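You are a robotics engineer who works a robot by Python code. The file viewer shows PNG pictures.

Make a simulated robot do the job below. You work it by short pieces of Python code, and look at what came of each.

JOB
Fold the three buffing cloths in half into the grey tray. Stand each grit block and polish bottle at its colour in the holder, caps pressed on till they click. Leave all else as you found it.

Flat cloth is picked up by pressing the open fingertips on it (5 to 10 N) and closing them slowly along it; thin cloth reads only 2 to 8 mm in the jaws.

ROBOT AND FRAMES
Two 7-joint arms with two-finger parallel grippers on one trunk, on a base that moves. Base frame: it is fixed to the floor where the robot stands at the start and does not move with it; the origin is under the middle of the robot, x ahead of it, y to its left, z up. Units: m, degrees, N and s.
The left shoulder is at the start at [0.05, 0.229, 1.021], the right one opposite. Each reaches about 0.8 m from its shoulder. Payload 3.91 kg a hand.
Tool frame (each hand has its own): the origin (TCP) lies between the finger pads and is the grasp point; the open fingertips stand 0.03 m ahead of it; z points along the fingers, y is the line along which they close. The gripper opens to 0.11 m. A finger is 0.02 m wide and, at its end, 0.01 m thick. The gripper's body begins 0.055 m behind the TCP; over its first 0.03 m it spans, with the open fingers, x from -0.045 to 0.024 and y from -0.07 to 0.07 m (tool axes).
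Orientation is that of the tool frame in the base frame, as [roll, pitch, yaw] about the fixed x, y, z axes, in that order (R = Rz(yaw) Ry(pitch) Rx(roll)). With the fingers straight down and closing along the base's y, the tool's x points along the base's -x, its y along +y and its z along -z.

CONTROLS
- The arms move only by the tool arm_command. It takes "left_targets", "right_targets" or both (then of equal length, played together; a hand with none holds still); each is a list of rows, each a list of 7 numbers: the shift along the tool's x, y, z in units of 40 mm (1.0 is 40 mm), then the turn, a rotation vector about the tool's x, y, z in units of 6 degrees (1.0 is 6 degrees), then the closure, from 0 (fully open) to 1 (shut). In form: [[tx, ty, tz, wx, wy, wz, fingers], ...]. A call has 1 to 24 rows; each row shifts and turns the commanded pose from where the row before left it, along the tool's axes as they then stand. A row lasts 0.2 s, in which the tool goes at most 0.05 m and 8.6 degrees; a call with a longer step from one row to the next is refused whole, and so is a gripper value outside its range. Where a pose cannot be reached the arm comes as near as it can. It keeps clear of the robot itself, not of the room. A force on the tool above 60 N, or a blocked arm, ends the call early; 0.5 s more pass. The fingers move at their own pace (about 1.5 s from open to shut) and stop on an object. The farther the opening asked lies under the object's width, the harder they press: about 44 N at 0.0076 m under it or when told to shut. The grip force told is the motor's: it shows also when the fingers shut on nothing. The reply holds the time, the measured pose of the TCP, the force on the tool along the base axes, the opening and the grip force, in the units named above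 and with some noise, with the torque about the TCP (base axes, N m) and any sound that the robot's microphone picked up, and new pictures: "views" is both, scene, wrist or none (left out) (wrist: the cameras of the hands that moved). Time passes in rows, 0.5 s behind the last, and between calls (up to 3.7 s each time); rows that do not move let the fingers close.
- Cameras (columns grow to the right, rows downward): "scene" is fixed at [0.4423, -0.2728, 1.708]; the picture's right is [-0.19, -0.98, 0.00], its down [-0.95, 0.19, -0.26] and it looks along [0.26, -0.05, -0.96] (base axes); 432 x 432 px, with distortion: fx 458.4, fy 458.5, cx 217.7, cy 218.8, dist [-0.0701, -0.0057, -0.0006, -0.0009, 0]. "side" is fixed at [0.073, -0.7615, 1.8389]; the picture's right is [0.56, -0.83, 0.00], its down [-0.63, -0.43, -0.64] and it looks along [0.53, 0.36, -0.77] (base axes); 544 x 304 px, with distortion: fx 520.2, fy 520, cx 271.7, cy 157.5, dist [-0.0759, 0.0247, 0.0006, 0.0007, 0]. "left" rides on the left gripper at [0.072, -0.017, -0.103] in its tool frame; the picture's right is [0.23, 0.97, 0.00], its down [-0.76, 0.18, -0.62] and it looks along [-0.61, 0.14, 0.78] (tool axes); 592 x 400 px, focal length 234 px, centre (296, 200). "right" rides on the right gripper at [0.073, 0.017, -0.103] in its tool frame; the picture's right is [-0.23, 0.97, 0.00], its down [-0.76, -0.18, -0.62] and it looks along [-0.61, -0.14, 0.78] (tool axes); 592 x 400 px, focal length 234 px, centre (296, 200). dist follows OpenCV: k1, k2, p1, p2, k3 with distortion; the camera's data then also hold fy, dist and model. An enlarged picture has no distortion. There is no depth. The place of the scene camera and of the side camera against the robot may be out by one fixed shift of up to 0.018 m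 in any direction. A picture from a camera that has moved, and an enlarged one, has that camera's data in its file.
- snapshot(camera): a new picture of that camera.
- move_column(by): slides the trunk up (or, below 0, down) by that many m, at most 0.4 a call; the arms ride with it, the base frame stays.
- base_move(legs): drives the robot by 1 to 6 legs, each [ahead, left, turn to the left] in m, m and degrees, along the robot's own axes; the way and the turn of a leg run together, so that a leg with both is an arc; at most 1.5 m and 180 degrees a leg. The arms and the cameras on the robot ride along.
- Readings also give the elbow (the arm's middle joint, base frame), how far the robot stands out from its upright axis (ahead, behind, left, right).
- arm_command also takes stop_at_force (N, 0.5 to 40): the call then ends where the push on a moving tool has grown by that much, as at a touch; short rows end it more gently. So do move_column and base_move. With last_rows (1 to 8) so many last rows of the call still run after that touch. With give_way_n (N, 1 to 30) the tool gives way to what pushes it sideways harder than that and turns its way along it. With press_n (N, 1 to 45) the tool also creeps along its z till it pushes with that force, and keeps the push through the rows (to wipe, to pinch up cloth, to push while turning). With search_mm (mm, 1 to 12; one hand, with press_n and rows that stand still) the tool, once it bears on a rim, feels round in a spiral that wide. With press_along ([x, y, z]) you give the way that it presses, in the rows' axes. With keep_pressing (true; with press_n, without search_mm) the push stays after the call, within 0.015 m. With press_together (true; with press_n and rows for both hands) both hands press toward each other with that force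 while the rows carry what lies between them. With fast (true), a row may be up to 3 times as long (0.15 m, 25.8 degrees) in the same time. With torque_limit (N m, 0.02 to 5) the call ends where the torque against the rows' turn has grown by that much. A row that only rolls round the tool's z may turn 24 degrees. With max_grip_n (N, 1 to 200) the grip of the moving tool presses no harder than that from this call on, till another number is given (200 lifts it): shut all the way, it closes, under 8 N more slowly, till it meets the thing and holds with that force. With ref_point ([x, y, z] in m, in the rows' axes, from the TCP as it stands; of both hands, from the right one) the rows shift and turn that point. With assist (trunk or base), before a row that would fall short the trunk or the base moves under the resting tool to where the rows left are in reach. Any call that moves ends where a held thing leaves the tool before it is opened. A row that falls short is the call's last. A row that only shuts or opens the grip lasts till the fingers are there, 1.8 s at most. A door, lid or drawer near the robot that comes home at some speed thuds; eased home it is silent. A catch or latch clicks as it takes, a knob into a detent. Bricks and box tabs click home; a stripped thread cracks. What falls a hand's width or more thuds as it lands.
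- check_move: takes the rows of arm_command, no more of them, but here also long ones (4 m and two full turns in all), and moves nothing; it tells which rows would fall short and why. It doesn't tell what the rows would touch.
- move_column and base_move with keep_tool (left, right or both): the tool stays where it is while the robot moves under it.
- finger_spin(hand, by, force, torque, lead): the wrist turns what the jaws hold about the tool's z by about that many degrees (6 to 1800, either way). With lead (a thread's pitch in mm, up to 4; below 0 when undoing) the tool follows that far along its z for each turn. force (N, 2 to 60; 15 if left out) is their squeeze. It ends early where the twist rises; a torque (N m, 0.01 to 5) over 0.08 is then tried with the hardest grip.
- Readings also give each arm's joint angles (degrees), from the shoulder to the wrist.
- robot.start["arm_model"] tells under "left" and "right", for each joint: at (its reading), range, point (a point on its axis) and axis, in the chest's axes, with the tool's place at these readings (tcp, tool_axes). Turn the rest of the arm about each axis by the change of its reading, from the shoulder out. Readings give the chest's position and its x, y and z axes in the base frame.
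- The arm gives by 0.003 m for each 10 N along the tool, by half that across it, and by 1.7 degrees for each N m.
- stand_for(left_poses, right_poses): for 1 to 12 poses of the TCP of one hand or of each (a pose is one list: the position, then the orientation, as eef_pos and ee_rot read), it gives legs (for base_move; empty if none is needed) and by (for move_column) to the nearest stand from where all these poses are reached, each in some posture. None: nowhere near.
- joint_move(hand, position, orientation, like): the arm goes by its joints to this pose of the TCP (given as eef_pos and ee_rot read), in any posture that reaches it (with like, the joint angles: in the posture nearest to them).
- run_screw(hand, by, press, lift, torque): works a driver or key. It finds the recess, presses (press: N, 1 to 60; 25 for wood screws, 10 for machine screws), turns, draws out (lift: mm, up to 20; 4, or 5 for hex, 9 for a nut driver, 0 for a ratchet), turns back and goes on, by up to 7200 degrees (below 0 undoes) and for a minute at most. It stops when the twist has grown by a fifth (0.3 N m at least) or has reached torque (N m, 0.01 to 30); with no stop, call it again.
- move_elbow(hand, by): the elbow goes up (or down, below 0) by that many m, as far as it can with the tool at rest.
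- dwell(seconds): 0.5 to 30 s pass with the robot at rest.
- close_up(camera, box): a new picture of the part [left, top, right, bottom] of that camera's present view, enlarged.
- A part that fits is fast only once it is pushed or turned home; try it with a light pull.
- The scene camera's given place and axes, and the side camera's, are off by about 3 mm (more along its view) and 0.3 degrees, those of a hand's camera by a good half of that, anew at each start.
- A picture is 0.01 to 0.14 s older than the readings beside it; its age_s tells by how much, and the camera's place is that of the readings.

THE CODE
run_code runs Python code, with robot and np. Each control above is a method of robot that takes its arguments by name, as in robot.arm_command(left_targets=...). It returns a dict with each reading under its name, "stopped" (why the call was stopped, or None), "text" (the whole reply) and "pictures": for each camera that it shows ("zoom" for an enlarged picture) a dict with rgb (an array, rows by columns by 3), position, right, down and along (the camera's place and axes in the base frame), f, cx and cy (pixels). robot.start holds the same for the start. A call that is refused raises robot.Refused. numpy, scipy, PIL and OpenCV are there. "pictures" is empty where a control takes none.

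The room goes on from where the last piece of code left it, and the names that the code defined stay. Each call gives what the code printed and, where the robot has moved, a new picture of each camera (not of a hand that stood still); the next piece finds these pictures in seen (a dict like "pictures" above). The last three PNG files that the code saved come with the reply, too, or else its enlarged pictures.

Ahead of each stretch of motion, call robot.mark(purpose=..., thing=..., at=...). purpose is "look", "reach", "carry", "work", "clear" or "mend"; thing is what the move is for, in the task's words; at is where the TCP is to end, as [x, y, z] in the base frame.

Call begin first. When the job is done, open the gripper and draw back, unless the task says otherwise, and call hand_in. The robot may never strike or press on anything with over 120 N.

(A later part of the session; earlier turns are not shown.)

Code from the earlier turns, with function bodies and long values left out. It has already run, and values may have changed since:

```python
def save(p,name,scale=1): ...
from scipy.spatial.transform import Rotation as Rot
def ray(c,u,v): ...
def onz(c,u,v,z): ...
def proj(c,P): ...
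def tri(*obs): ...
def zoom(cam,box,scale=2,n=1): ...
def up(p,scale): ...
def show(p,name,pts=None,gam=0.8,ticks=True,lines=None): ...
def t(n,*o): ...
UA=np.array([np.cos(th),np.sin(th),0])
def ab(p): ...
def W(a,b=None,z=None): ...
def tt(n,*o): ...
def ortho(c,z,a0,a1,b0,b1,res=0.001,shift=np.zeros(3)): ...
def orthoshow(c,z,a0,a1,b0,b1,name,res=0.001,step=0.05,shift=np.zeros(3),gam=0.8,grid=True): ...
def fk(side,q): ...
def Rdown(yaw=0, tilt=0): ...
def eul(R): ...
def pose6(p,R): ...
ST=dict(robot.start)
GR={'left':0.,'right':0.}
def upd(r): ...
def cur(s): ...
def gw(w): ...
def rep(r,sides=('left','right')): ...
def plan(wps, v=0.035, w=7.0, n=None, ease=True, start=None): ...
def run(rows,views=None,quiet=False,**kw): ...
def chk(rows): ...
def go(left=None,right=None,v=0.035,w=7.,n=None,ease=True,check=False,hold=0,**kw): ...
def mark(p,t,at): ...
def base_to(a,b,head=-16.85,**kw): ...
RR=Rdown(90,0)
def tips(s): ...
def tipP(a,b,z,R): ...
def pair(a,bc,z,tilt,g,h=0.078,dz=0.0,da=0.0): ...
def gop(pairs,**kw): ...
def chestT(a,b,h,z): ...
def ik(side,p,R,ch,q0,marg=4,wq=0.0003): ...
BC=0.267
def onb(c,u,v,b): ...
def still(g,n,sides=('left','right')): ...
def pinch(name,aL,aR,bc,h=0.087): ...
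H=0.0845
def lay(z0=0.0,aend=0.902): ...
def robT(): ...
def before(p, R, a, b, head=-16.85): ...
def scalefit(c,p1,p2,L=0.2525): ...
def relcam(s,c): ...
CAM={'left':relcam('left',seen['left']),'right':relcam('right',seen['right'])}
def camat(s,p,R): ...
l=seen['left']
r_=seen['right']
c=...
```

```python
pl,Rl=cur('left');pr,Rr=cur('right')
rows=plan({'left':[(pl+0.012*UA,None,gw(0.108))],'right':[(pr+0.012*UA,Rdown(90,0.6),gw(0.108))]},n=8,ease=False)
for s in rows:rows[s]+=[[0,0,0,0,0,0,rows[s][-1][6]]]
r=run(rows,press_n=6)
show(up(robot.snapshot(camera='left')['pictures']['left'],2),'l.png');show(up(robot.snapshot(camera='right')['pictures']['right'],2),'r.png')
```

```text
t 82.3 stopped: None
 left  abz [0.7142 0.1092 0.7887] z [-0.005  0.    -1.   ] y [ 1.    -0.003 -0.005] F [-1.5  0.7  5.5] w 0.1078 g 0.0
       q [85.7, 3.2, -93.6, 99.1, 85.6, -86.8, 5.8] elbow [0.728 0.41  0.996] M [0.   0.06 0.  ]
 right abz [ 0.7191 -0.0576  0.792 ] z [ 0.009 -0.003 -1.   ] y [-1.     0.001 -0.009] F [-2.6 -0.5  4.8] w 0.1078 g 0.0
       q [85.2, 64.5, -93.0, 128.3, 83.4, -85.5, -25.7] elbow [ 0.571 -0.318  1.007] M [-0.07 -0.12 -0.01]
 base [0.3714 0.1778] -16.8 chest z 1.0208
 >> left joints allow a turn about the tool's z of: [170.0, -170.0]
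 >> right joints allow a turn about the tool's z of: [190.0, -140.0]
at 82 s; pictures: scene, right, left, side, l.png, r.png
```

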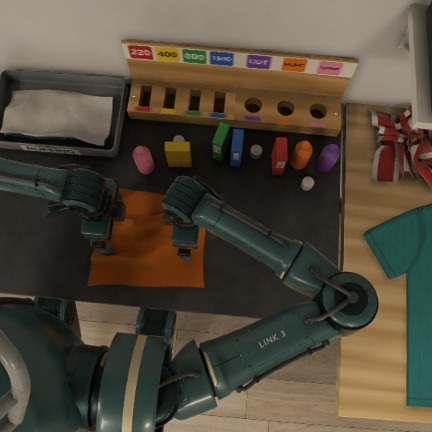

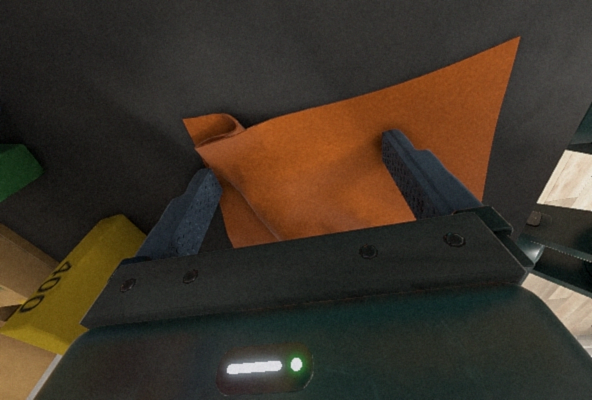

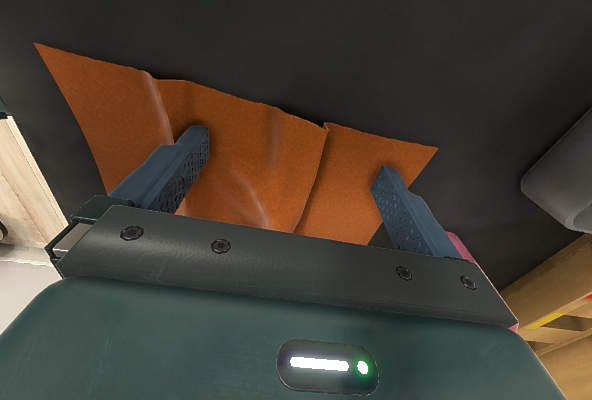

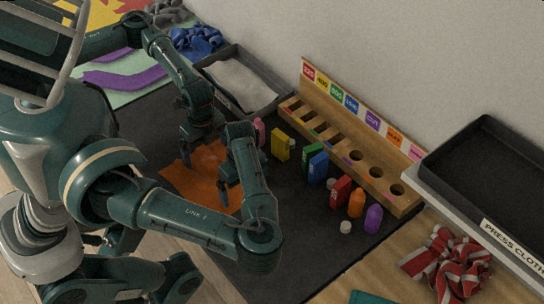

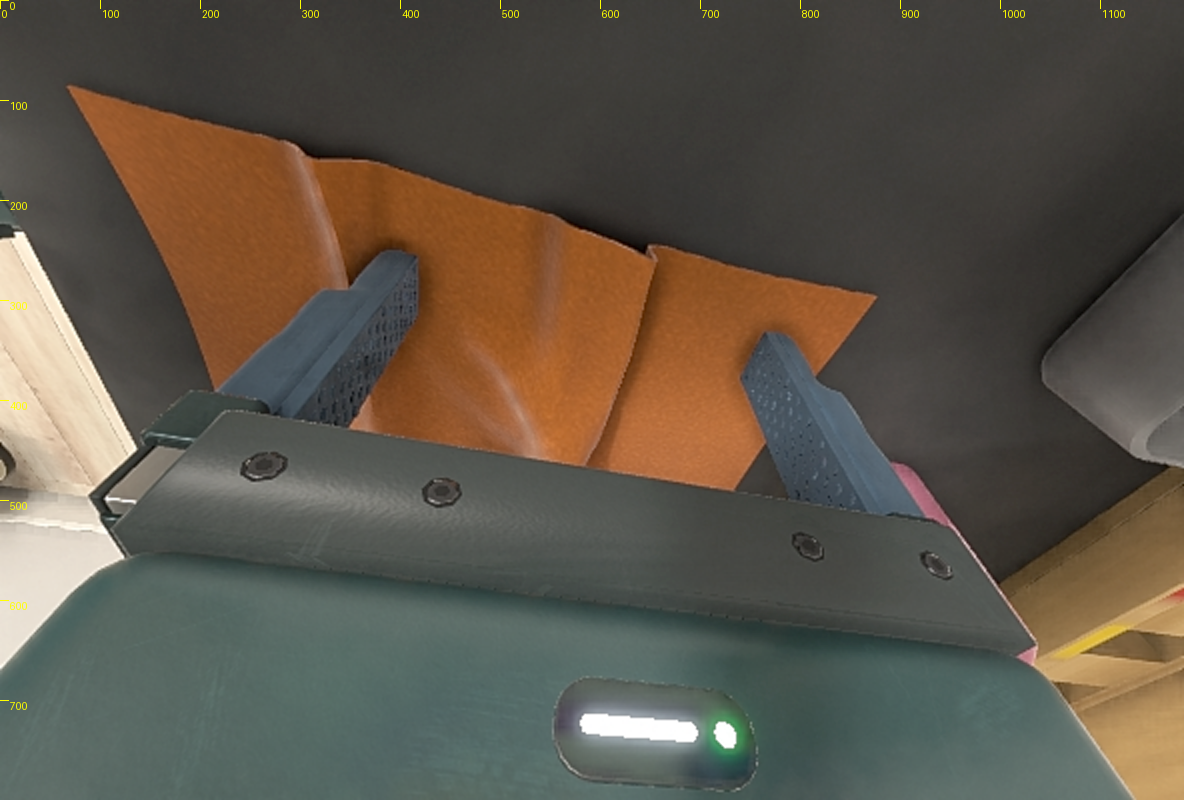

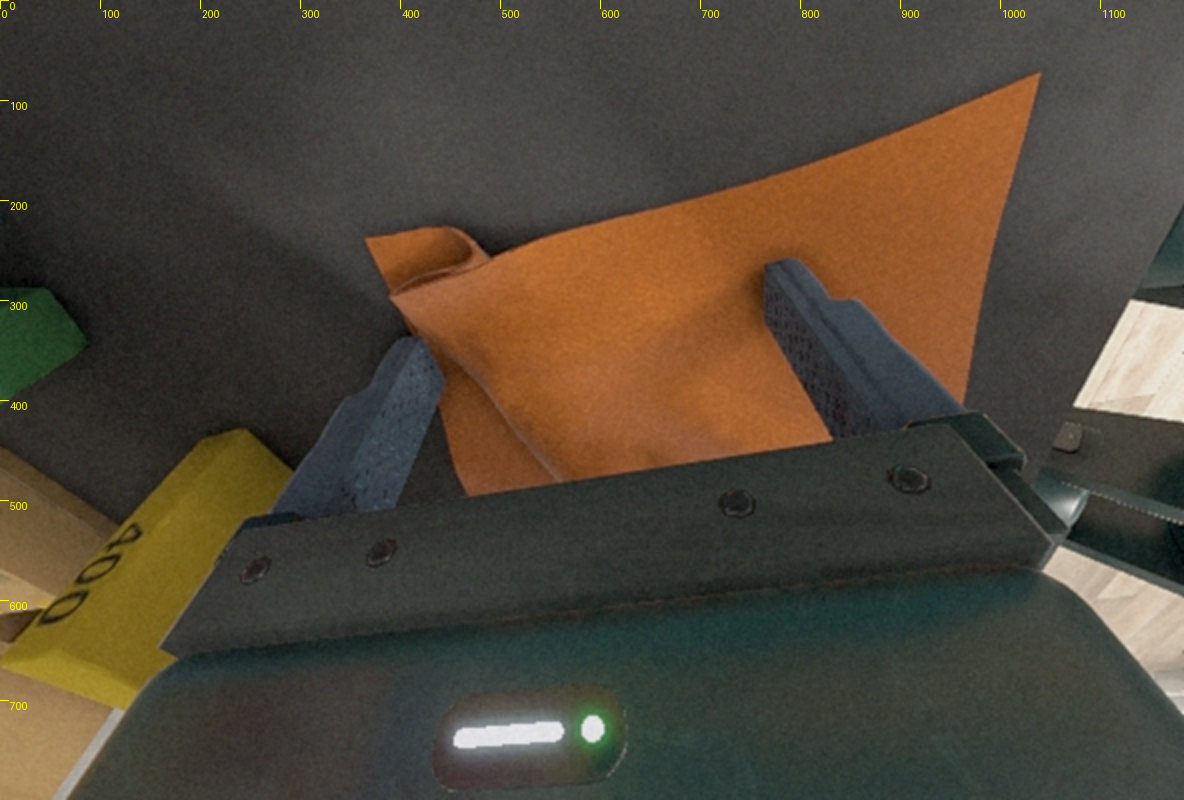

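```python
l=zoom('left',[0,0,592,400],2,3);r_=zoom('right',[0,0,592,400],2,3)
orthoshow(l,.7595,.56,.84,-.02,.18,'l.png',0.00035,0.02,gam=0.7)
orthoshow(r_,.762,.56,.84,-.13,.07,'r.png',0.00035,0.02,gam=0.7)
A=zoom('scene',[75,165,225,315],2,3)
orthoshow(A,.766,.56,.84,-.13,.18,'o.png',0.00035,0.02,gam=0.7)
```

```text
at 82 s; pictures: l.png, r.png, o.png
```

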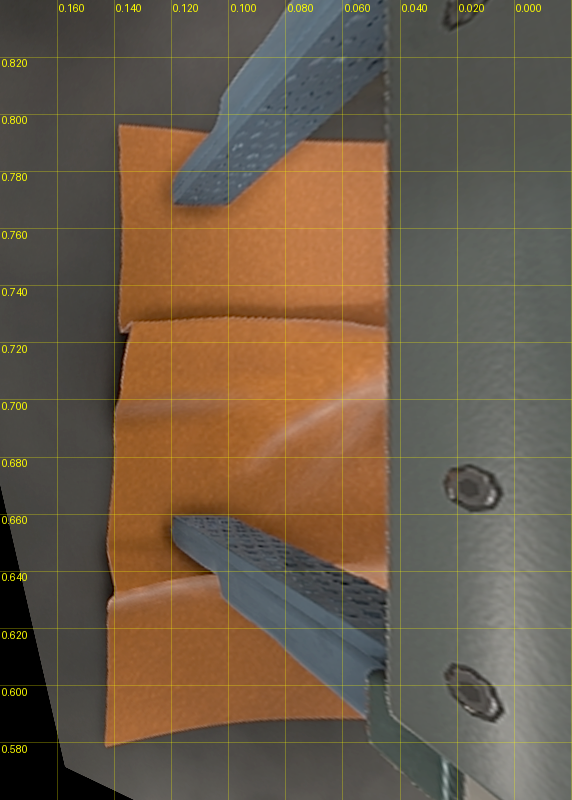

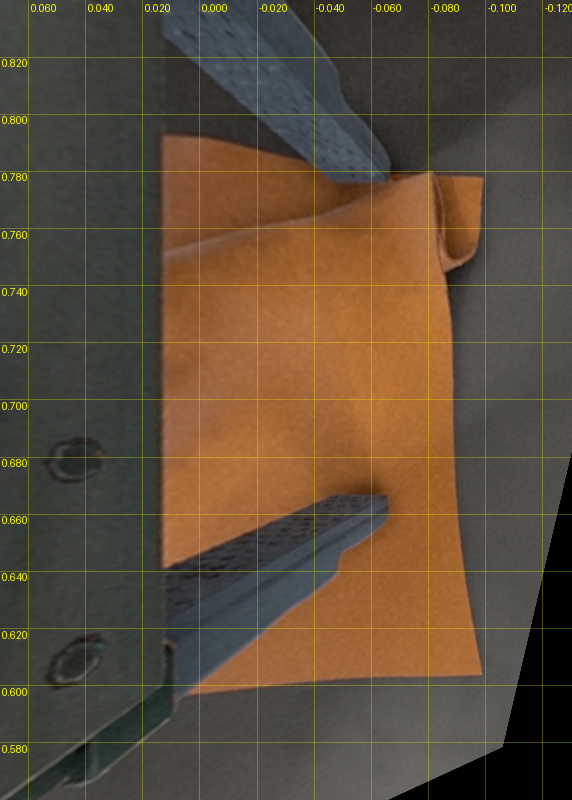

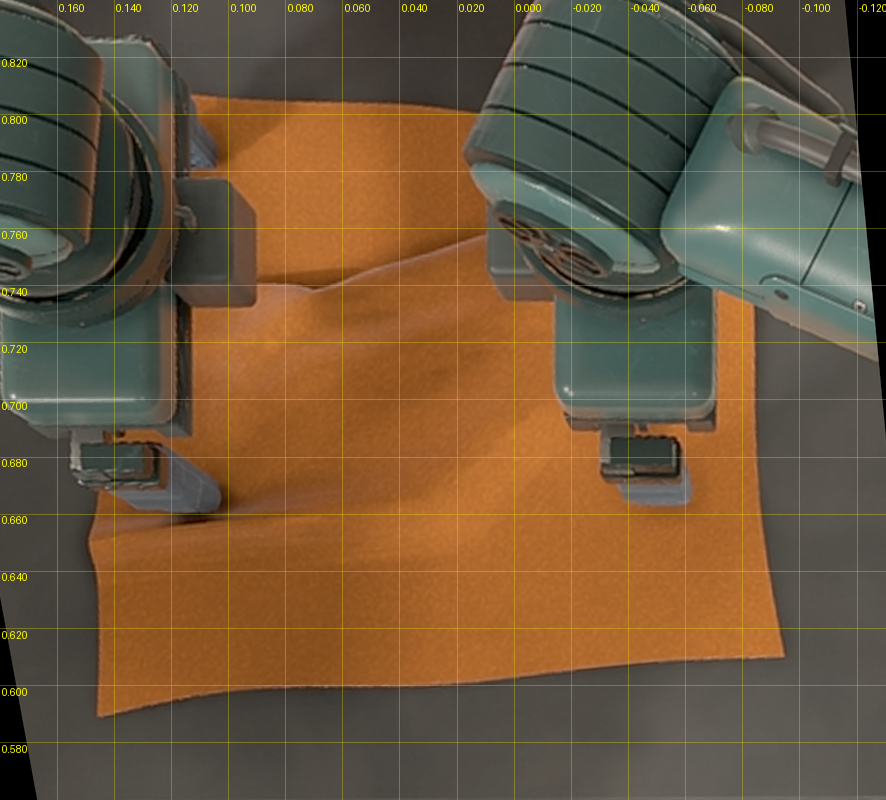

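```python
def pivot(s,R1,da,sgn):
    p,R=cur(s);k=np.array([0,sgn*(ST[s+'_width']/2+0.006),0.03]);tip=p+R@k
    return tip+da*UA-R1@k,R1,None
RlT=Rdown(-90,7);RrT=Rdown(90,8)
Lw=[pivot('left',RlT,-0.002,-1),pivot('left',RlT,-0.036,-1)]
Rw=[pivot('right',RrT,-0.004,1),pivot('right',RrT,-0.076,1)]
print([ab(x[0]) for x in Lw+Rw])
rows=plan({'left':Lw,'right':Rw},v=0.008,w=3,ease=False)
r=chk(rows)
```

```text
[array([0.7079, 0.1094, 0.7961]), array([0.6739, 0.1094, 0.7961]), array([ 0.7106, -0.0577,  0.7995]), array([ 0.6386, -0.0577,  0.7995])]
check: 12 rows; right hand would fall short: row 10, 11, 12 (row 10: joint 4 at its end (1 is at the shoulder); short by 0.008 m and 0.0 degrees; the last pose is in reach with the trunk moved by 0.1 m; with assist the robot looks for a place from which the rows are in reach)
at 82 s; pictures: scene, side
```

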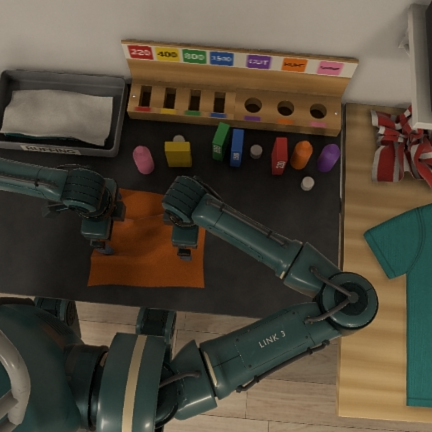

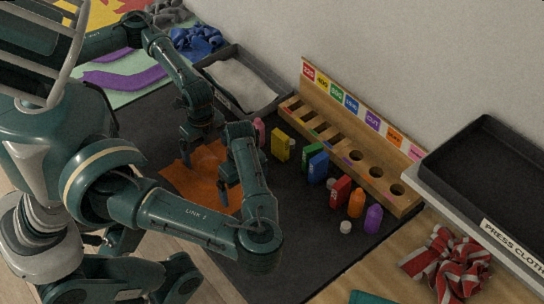

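```python
mark('mend','orange buffing cloth',Rw[-1][0])
r=upd(robot.move_column(by=0.1,keep_tool='both'));rep(r)
Lw=[pivot('left',RlT,-0.002,-1),pivot('left',RlT,-0.036,-1)]
Rw=[pivot('right',RrT,-0.004,1),pivot('right',RrT,-0.076,1)]
rows=plan({'left':Lw,'right':Rw},v=0.007,w=3,ease=False)
r=chk(rows)
if 'every row' in r['text']:
    r=run(rows,press_n=6)
    show(up(robot.snapshot(camera='left')['pictures']['left'],2),'l.png');show(up(robot.snapshot(camera='right')['pictures']['right'],2),'r.png')
```

```text
t 84.2 stopped: None
 left  abz [0.7134 0.1092 0.7889] z [-0.007 -0.003 -1.   ] y [ 1.    -0.003 -0.007] F [-2.9 -0.2  9.8] w 0.1078 g 0.2
       q [76.6, 2.0, -102.5, 93.5, 76.0, -78.0, 4.1] elbow [0.719 0.403 1.045] M [0.03 0.17 0.05]
 right abz [ 0.7197 -0.0575  0.7922] z [ 0.009 -0.002 -1.   ] y [-1.    -0.003 -0.009] F [-1.6 -0.9 10.1] w 0.1078 g 0.2
       q [73.9, 61.0, -100.2, 122.0, 69.4, -73.9, -25.3] elbow [ 0.579 -0.308  1.071] M [-0.16  0.04  0.01]
 base [0.3715 0.1777] -16.8 chest z 1.1209
check: 13 rows; every row is in reach
t 87.2 stopped: None
 left  abz [0.6782 0.1096 0.7969] z [ 0.12   0.003 -0.993] y [ 0.993 -0.001  0.12 ] F [ 5.3 -0.8  7.3] w 0.1074 g 0.1
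       q [77.8, 0.6, -104.9, 104.0, 67.6, -81.0, 17.6] elbow [0.719 0.395 1.049] M [0.04 0.28 0.02]
 right abz [ 0.6437 -0.0569  0.7999] z [ 0.137  0.005 -0.99 ] y [-0.99   0.005 -0.137] F [ 6.5  1.4 10.1] w 0.1071 g 0.0
       q [68.2, 70.8, -102.7, 141.5, 50.8, -73.8, -12.1] elbow [ 0.529 -0.333  1.071] M [-0.13  0.24 -0.01]
 base [0.3715 0.1777] -16.8 chest z 1.12
 >> left joints allow a turn about the tool's z of: [190.0, -180.0]
 >> right joints allow a turn about the tool's z of: [190.0, -170.0]
at 87 s; pictures: scene, right, left, side, l.png, r.png
```

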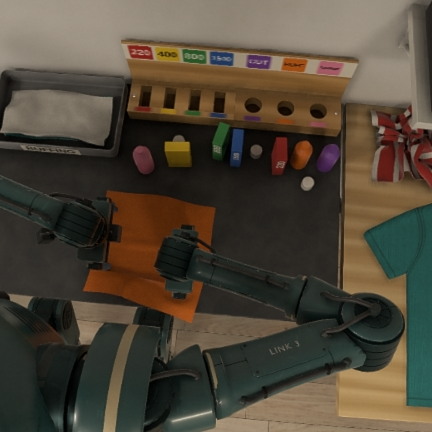

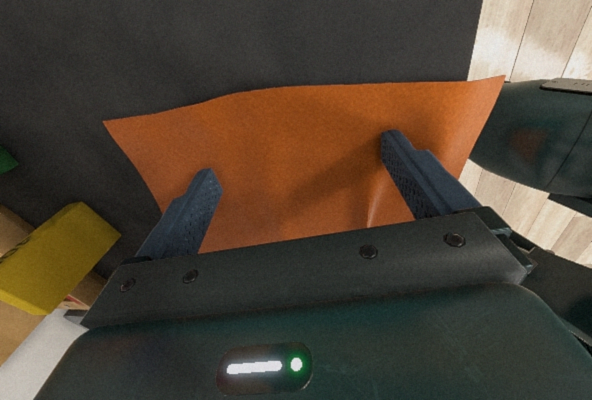

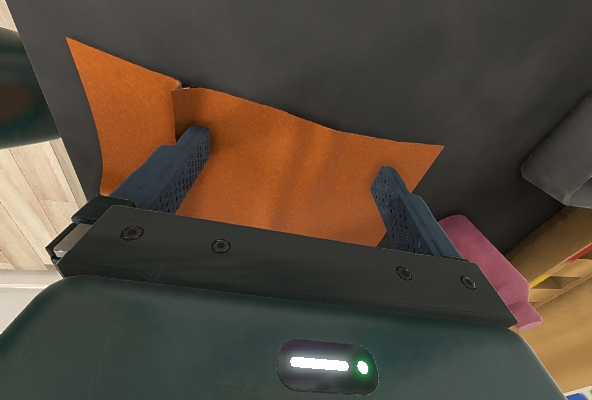

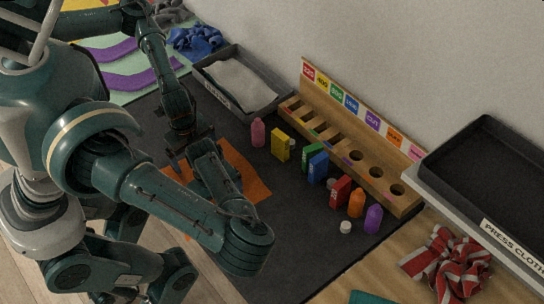

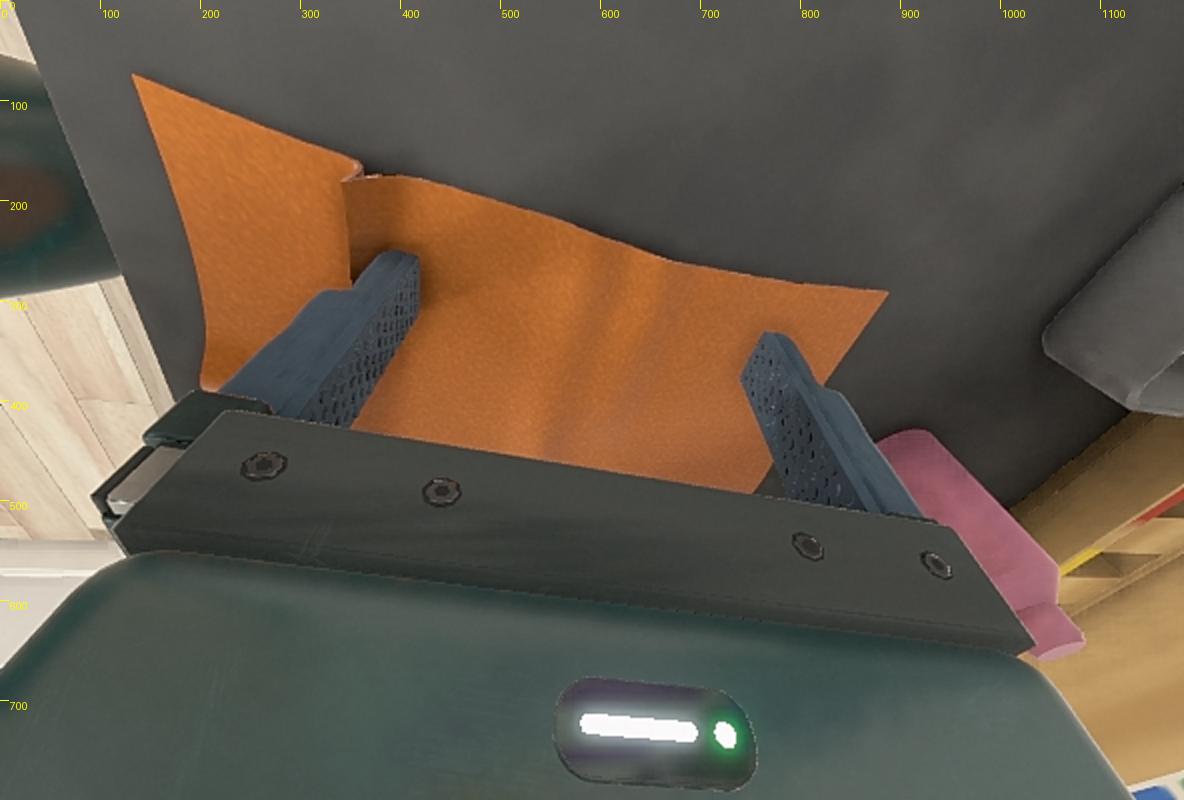

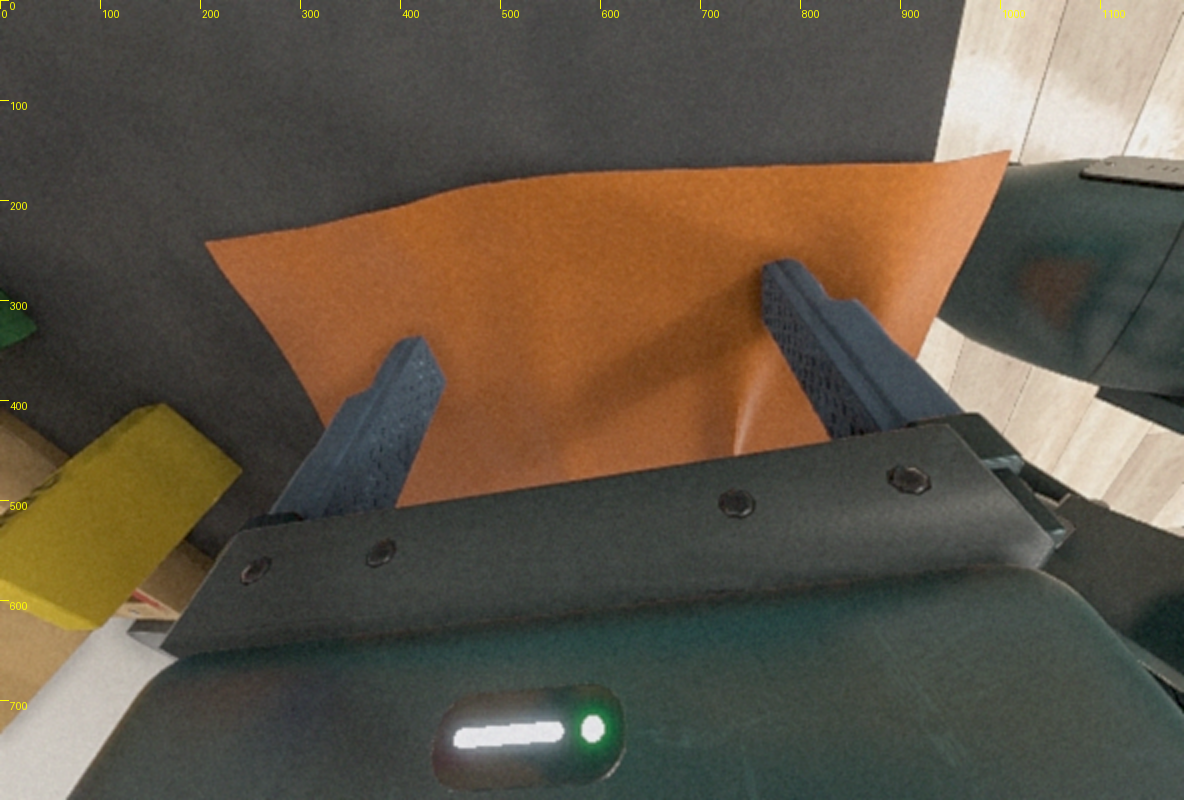

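```python
l=zoom('left',[0,0,592,400],2,3);r_=zoom('right',[0,0,592,400],2,3)
orthoshow(l,.7585,.52,.84,-.02,.18,'l.png',0.0004,0.02,gam=0.7)
orthoshow(r_,.761,.52,.84,-.13,.07,'r.png',0.0004,0.02,gam=0.7)
A=zoom('scene',[70,175,230,335],2,3)
orthoshow(A,.765,.50,.84,-.13,.18,'o.png',0.0004,0.02,gam=0.7)
print(ab(onz(l,889,292,.7585)),ab(onz(l,131,74,.7585)),ab(onz(r_,205,242,.761)),ab(onz(r_,1011,150,.761)))
```

```text
[0.7861 0.1344 0.7585] [0.5661 0.1505 0.7585] [ 0.7767 -0.1038  0.761 ] [ 0.5383 -0.0828  0.761 ]
at 87 s; pictures: l.png, r.png, o.png
```

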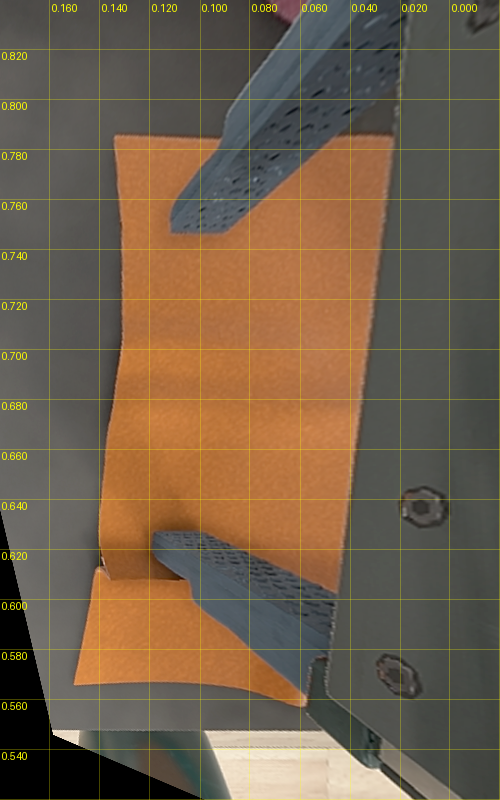

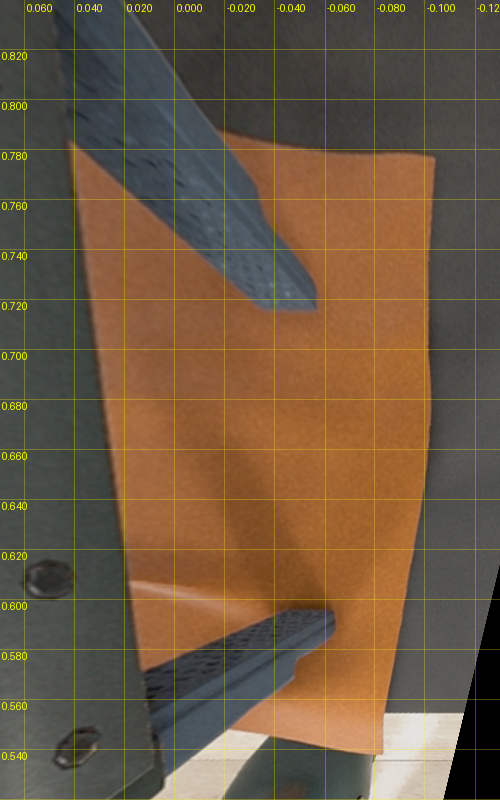

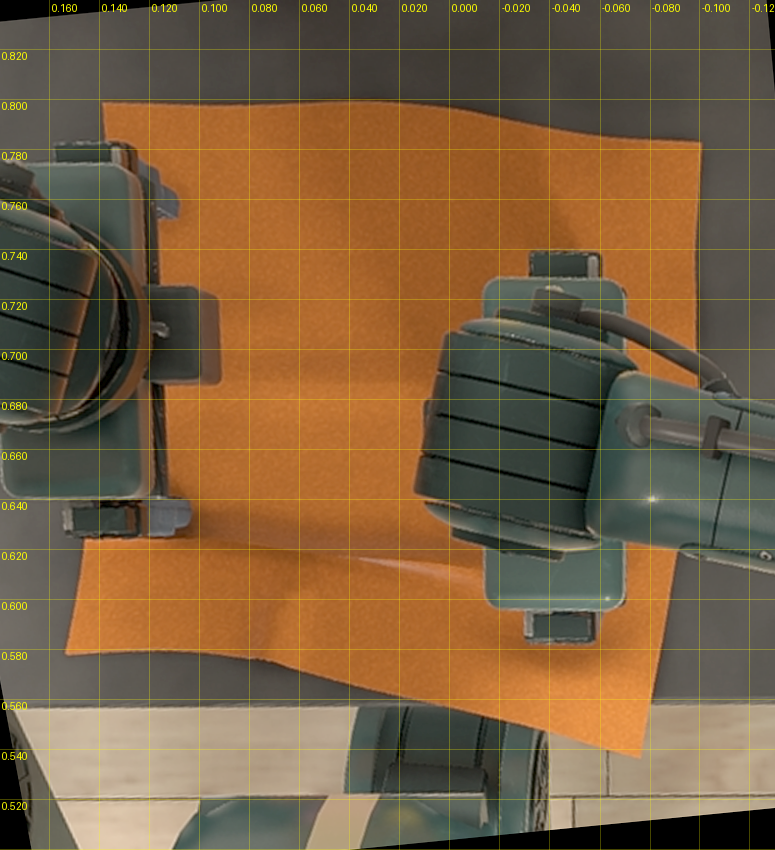

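```python
mark('reach','orange buffing cloth',W(0.662,0.104,0.7885))
Rl0=Rdown(-93,-0.5);Rr0=Rdown(87,0.1);g=gw(0.042)
r=go([(W(0.678,0.1095,0.812),Rdown(-90,5),None),(W(0.664,0.105,0.808),Rl0,g),(W(0.662,0.104,0.798),Rl0,g)],[(W(0.645,-0.057,0.815),Rdown(90,6),None),(W(0.652,-0.065,0.811),Rr0,g),(W(0.653,-0.066,0.801),Rr0,g)],v=0.006,w=2)
M0={s:ab(ST[s+'_moment']) for s in('left','right')}
l=robot.snapshot(camera='left')['pictures']['left'];r_=robot.snapshot(camera='right')['pictures']['right']
orthoshow(up(l,2),.7585,.52,.84,-.02,.18,'l.png',0.0004,0.02,gam=0.7)
orthoshow(up(r_,2),.761,.52,.84,-.13,.07,'r.png',0.0004,0.02,gam=0.7)
```

```text
t 89.6 stopped: None
 left  abz [0.659  0.1039 0.7947] z [-0.007  0.    -1.   ] y [ 0.999 -0.05  -0.007] F [0.  0.3 0. ] w 0.0415 g 0.1
       q [75.7, 0.4, -103.0, 102.2, 73.5, -80.6, 11.9] elbow [0.718 0.394 1.039] M [-0.03  0.01  0.  ]
 right abz [ 0.6496 -0.0665  0.7966] z [-0.    -0.009 -1.   ] y [-0.998  0.057  0.   ] F [-0.3  0.2 -0.1] w 0.0422 g 0.1
       q [69.6, 69.5, -100.6, 135.7, 62.9, -75.6, -16.1] elbow [ 0.537 -0.331  1.072] M [-0.03 -0.05  0.01]
 base [0.3715 0.1778] -16.8 chest z 1.12
 >> left joints allow a turn about the tool's z of: [180.0, -180.0]
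 >> right joints allow a turn about the tool's z of: [190.0, -160.0]
at 90 s; pictures: scene, right, left, side, l.png, r.png
```

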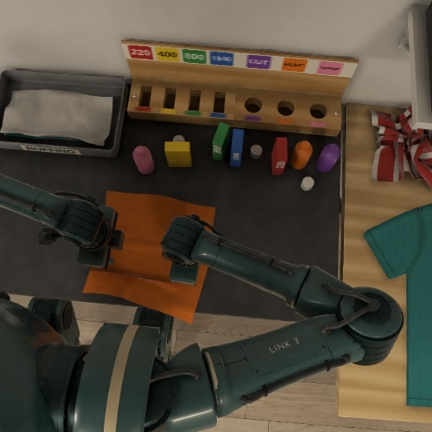

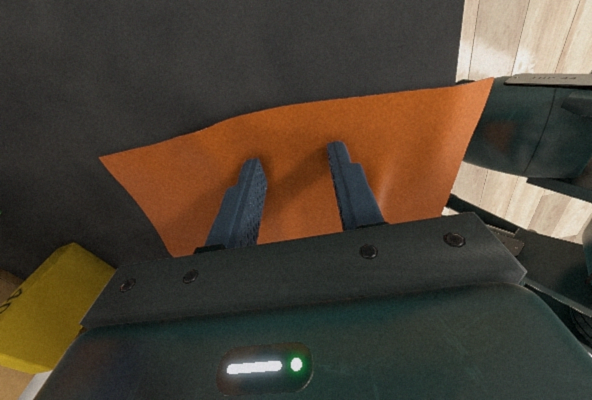

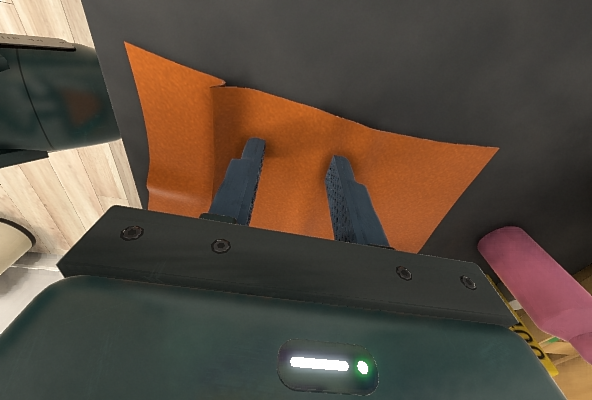

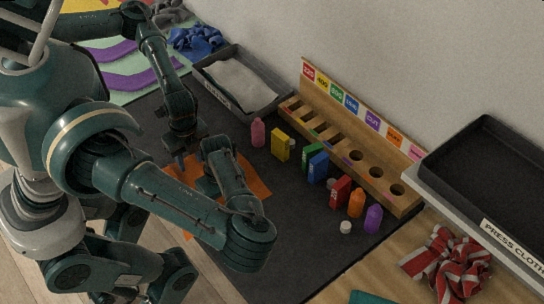

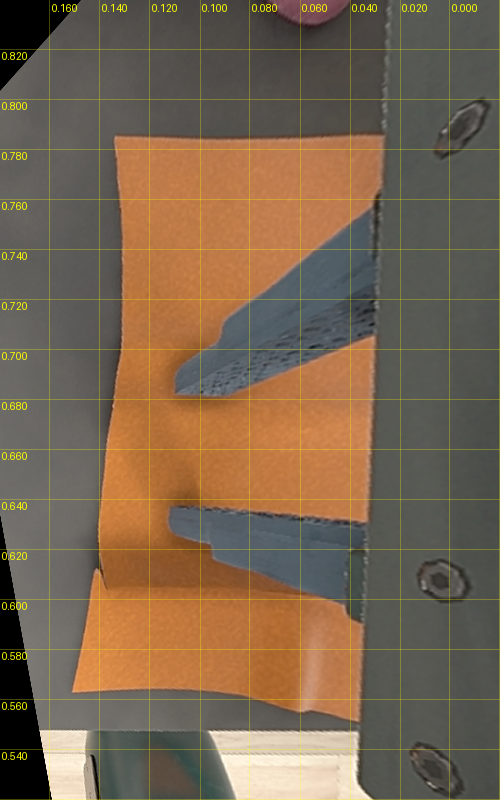

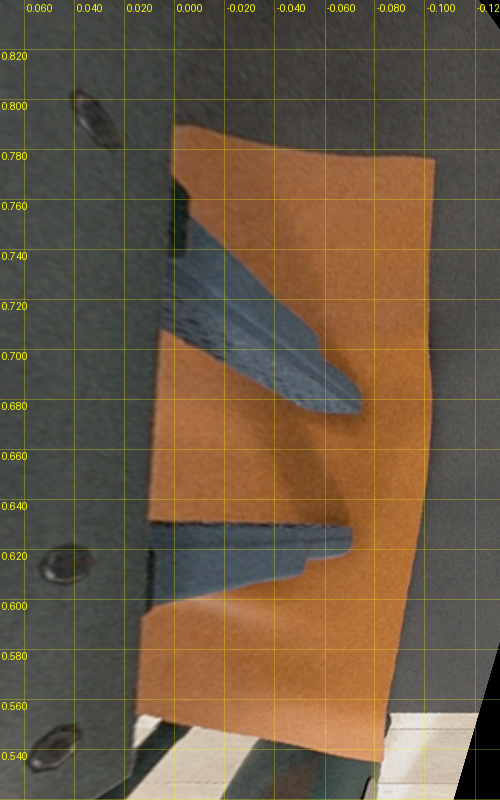

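```python
rows=plan({'left':[(W(0.661,0.104,0.792),Rl0,None)],'right':[(W(0.651,-0.066,0.794),Rr0,None)]},n=1)
for s in rows:rows[s]+=[[0,0,0,0,0,0,GR[s]]]*4
r=run(rows,press_n=7,keep_pressing=True)
for s in M0:
    F=ab(ST[s+'_force']);M=ab(ST[s+'_moment'])-M0[s];print(s,'load centre along a',(-0.03*F[0]-M[1])/F[2])
```

```text
t 90.8 stopped: None
 left  abz [0.6606 0.104  0.7896] z [-0.007  0.    -1.   ] y [ 0.999 -0.05  -0.007] F [0.  1.4 8.2] w 0.0415 g 0.2
       q [75.2, 0.3, -103.4, 101.4, 73.0, -80.1, 11.2] elbow [0.717 0.394 1.036] M [ 0.01 -0.01 -0.01]
 right abz [ 0.6503 -0.0666  0.7916] z [-0.002  0.    -1.   ] y [-0.999  0.048  0.002] F [-2.9 -1.3  8.7] w 0.0422 g 0.0
       q [68.9, 69.5, -100.7, 134.8, 62.6, -74.4, -17.2] elbow [ 0.537 -0.331  1.071] M [-0.19 -0.08 -0.08]
 base [0.3715 0.1778] -16.8 chest z 1.1201
 >> left joints allow a turn about the tool's z of: [180.0, -180.0]
 >> right joints allow a turn about the tool's z of: [190.0, -160.0]
left load centre along a 0.002065528925401859
right load centre along a 0.012961633990387826
at 91 s; pictures: scene, right, left, side
```

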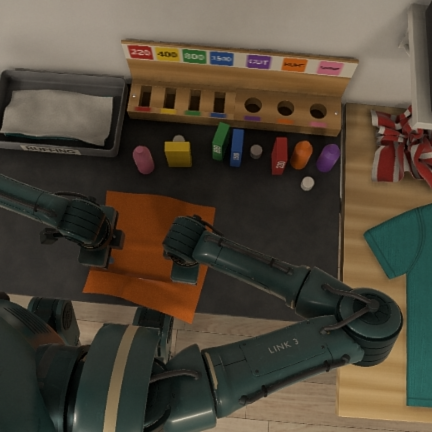

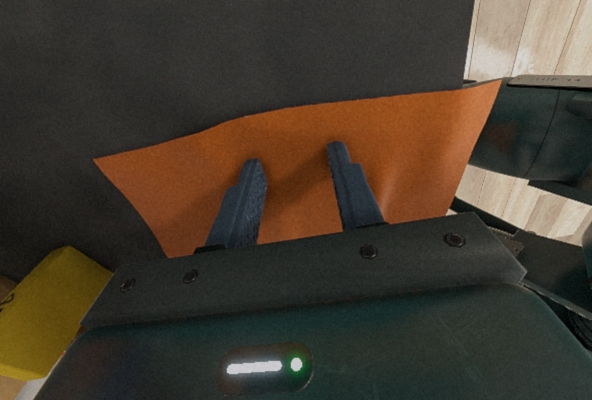

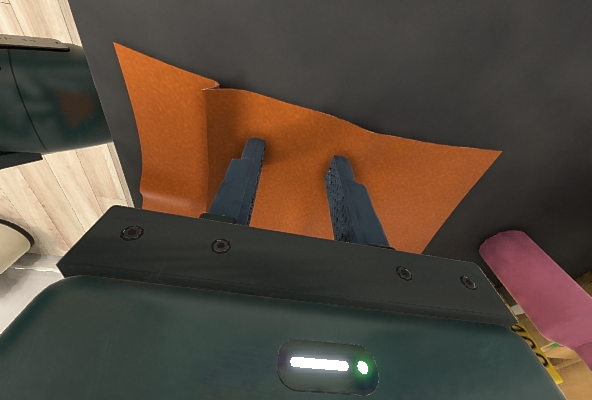

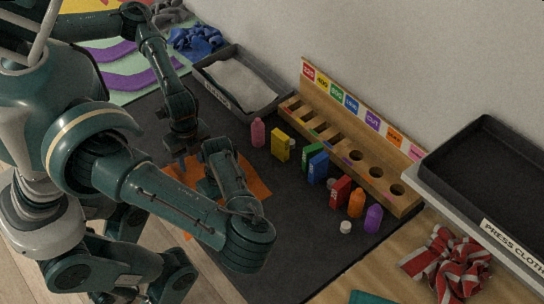

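```python
mark('work','orange buffing cloth',W(0.661,0.104,0.7895))
gs=list(np.linspace(GR['left'],1,10)[1:])+[1.,1.]
rl=[[0,0,0,0,0,0,float(x)] for x in gs];rr=[[0,0,0,0,0,0,float(x)] for x in gs]
rr[0][3:6]=[float(x) for x in np.degrees(Rot.from_matrix(Rdown(87,0.1).T@Rdown(87,0.4)).as_rotvec())/6]
r=run({'left':rl,'right':rr},press_n=7)
l=robot.snapshot(camera='left')['pictures']['left'];r_=robot.snapshot(camera='right')['pictures']['right']
orthoshow(up(l,2),.7585,.52,.84,-.02,.18,'l.png',0.0004,0.02,gam=0.7)
orthoshow(up(r_,2),.761,.52,.84,-.13,.07,'r.png',0.0004,0.02,gam=0.7)
```

```text
t 94.8 stopped: None
 left  abz [0.6605 0.1037 0.7896] z [-0.002  0.    -1.   ] y [ 0.999 -0.053 -0.002] F [ 0.3 -0.   6.5] w 0.002 g 44.0
       q [75.2, 0.3, -103.4, 101.5, 72.7, -80.2, 11.3] elbow [0.717 0.394 1.036] M [ 0.06  0.03 -0.01]
 right abz [ 0.6505 -0.0658  0.7917] z [ 0.009  0.003 -1.   ] y [-0.999  0.05  -0.009] F [-0.5 -0.8  8.6] w 0.002 g 43.7
       q [68.6, 69.6, -100.6, 135.2, 61.8, -74.1, -16.8] elbow [ 0.536 -0.331  1.07 ] M [-0.12 -0.04  0.04]
 base [0.3715 0.1778] -16.8 chest z 1.12
 >> left joints allow a turn about the tool's z of: [180.0, -180.0]
 >> right joints allow a turn about the tool's z of: [190.0, -160.0]
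at 95 s; pictures: scene, right, left, side, l.png, r.png
```

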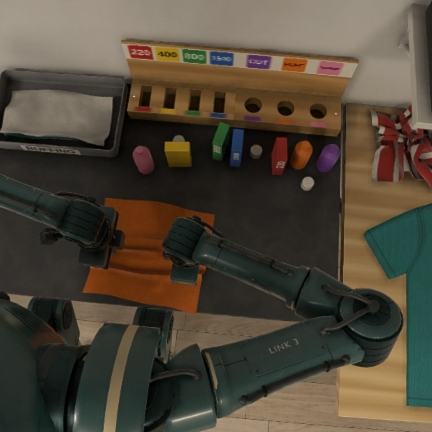

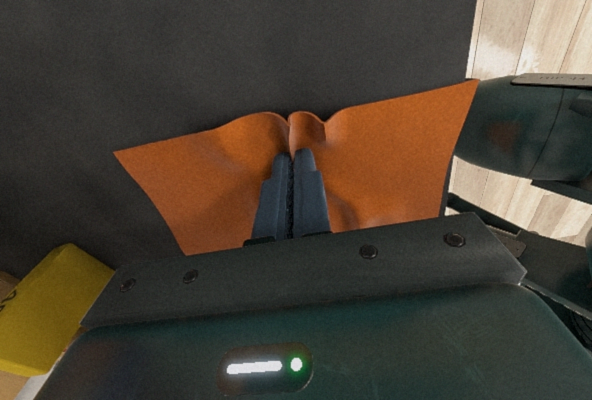

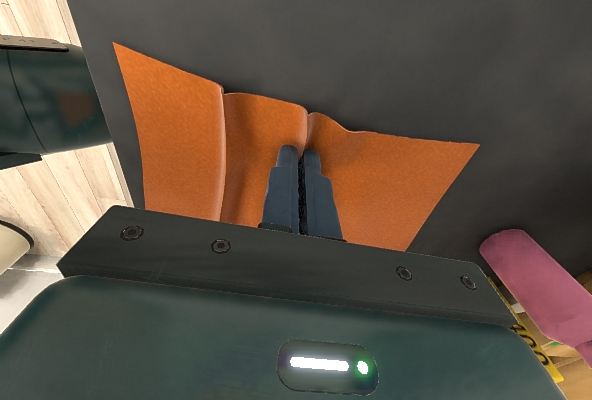

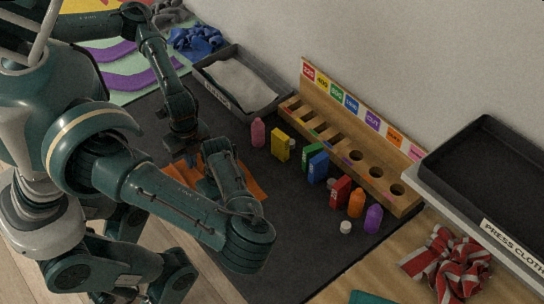

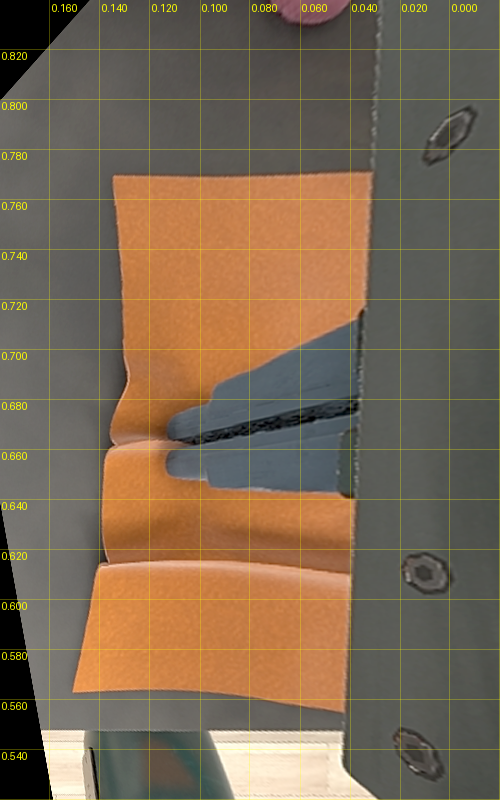

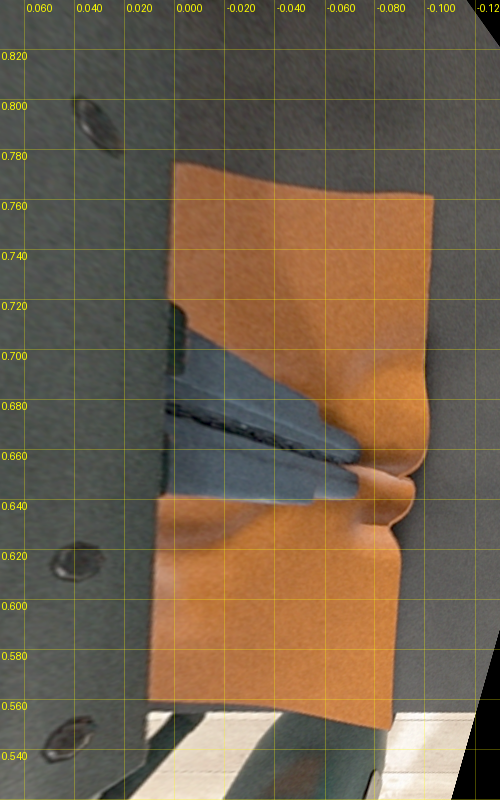

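```python
mark('carry','orange buffing cloth',tipP(0.903,BC+H,0.783,Rdown(-90,17)))
r=go([(W(0.668,0.103,0.845),Rdown(-92,0),1)],[(W(0.661,-0.065,0.847),Rdown(88,0),1)],v=0.015)
```

```text
t 96.3 stopped: None
 left  abz [0.6687 0.1035 0.843 ] z [-0.002  0.    -1.   ] y [ 0.999 -0.036 -0.002] F [-0.  -0.2 -0.2] w 0.002 g 43.7
       q [79.8, 1.1, -97.5, 104.1, 78.3, -85.2, 12.0] elbow [0.723 0.398 1.062] M [ 0.01  0.   -0.01]
 right abz [ 0.6614 -0.0659  0.8445] z [-0.002  0.005 -1.   ] y [-0.999  0.032  0.002] F [-0.1  0.6 -0.1] w 0.002 g 44.4
       q [74.9, 71.2, -94.7, 137.6, 72.7, -80.8, -20.0] elbow [ 0.533 -0.334  1.088] M [-0.05 -0.01  0.01]
 base [0.3715 0.1778] -16.8 chest z 1.1202
 >> left joints allow a turn about the tool's z of: [180.0, -170.0]
 >> right joints allow a turn about the tool's z of: [190.0, -150.0]
at 96 s; pictures: scene, right, left, side
```

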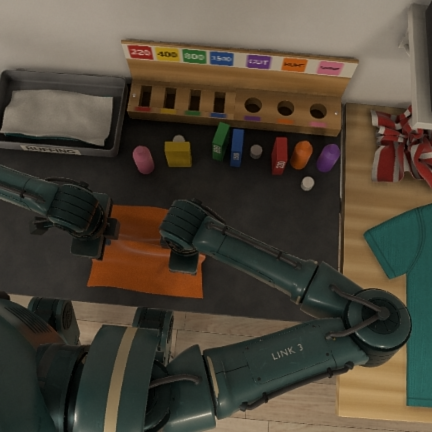

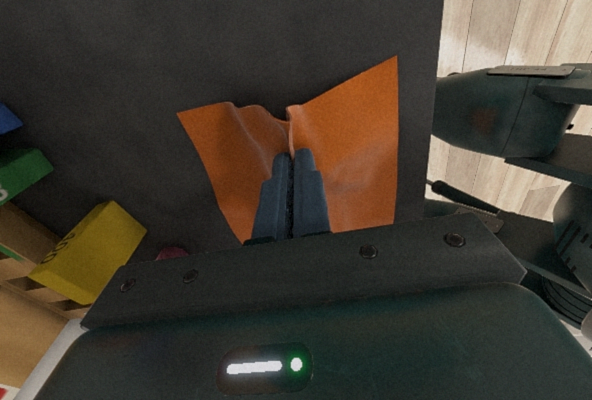

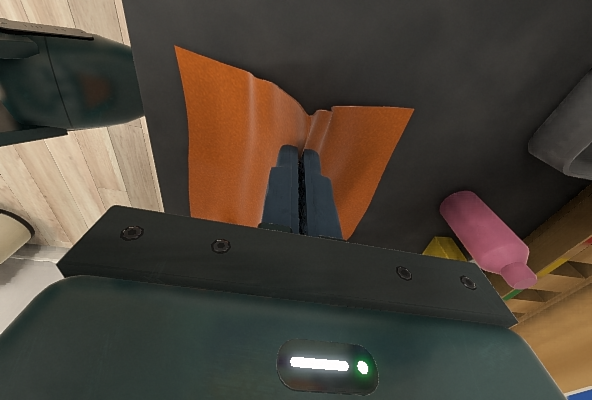

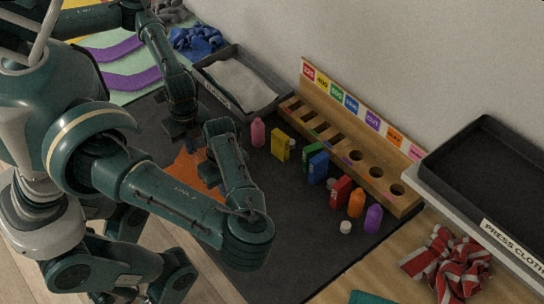

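```python
H=0.084
P1=[pair(0.68,0.03,0.90,0,1,h=H,dz=.003,da=-.003),pair(0.735,0.17,0.935,3,1,h=H,dz=.003),pair(0.83,0.258,0.94,13,1,h=H,dz=.003,da=.002),pair(0.93,BC,0.936,25,1,h=H,dz=.003,da=.003),pair(1.016,BC,0.907,35,1,h=H,dz=.003,da=.003)]
r=gop(P1,v=0.024,w=5,check=True)
if 'every row' in r['text']:
    r=gop(P1,v=0.024,w=5)
    rim=[W(a,b,.793) for a,b in((.869,.121),(.869,.412),(1.049,.412),(1.049,.121),(.869,.121))]
    rimd=[rim[i]+(rim[i+1]-rim[i])*k for i in range(4) for k in np.linspace(0,1,10)]
    show(up(robot.snapshot(camera='left')['pictures']['left'],2),'l.png',pts=rimd);show(up(robot.snapshot(camera='right')['pictures']['right'],2),'r.png',pts=rimd)
```

```text
check: 25 rows; every row is in reach
t 102.3 stopped: None
 left  abz [0.999  0.3502 0.9302] z [ 0.569  0.004 -0.822] y [ 0.822 -0.004  0.569] F [-0.2 -2.9 -0.2] w 0.002 g 44.0
       q [84.2, 33.9, -87.6, 84.5, 56.8, -67.7, -33.7] elbow [0.685 0.568 1.095] M [ 0.31 -0.02  0.18]
 right abz [1.0016 0.1832 0.9322] z [ 0.574  0.001 -0.819] y [-0.819 -0.001 -0.574] F [-1.   1.5 -0.5] w 0.002 g 43.8
       q [88.7, 7.6, -94.5, 68.0, 58.4, -69.6, -22.2] elbow [ 0.729 -0.068  1.113] M [-0.12 -0.1  -0.08]
 base [0.3715 0.1777] -16.8 chest z 1.1213
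 >> left joints allow a turn about the tool's z of: [150.0, -270.0]
 >> right joints allow a turn about the tool's z of: [240.0, -150.0]
at 103 s; pictures: scene, right, left, side, l.png, r.png
```

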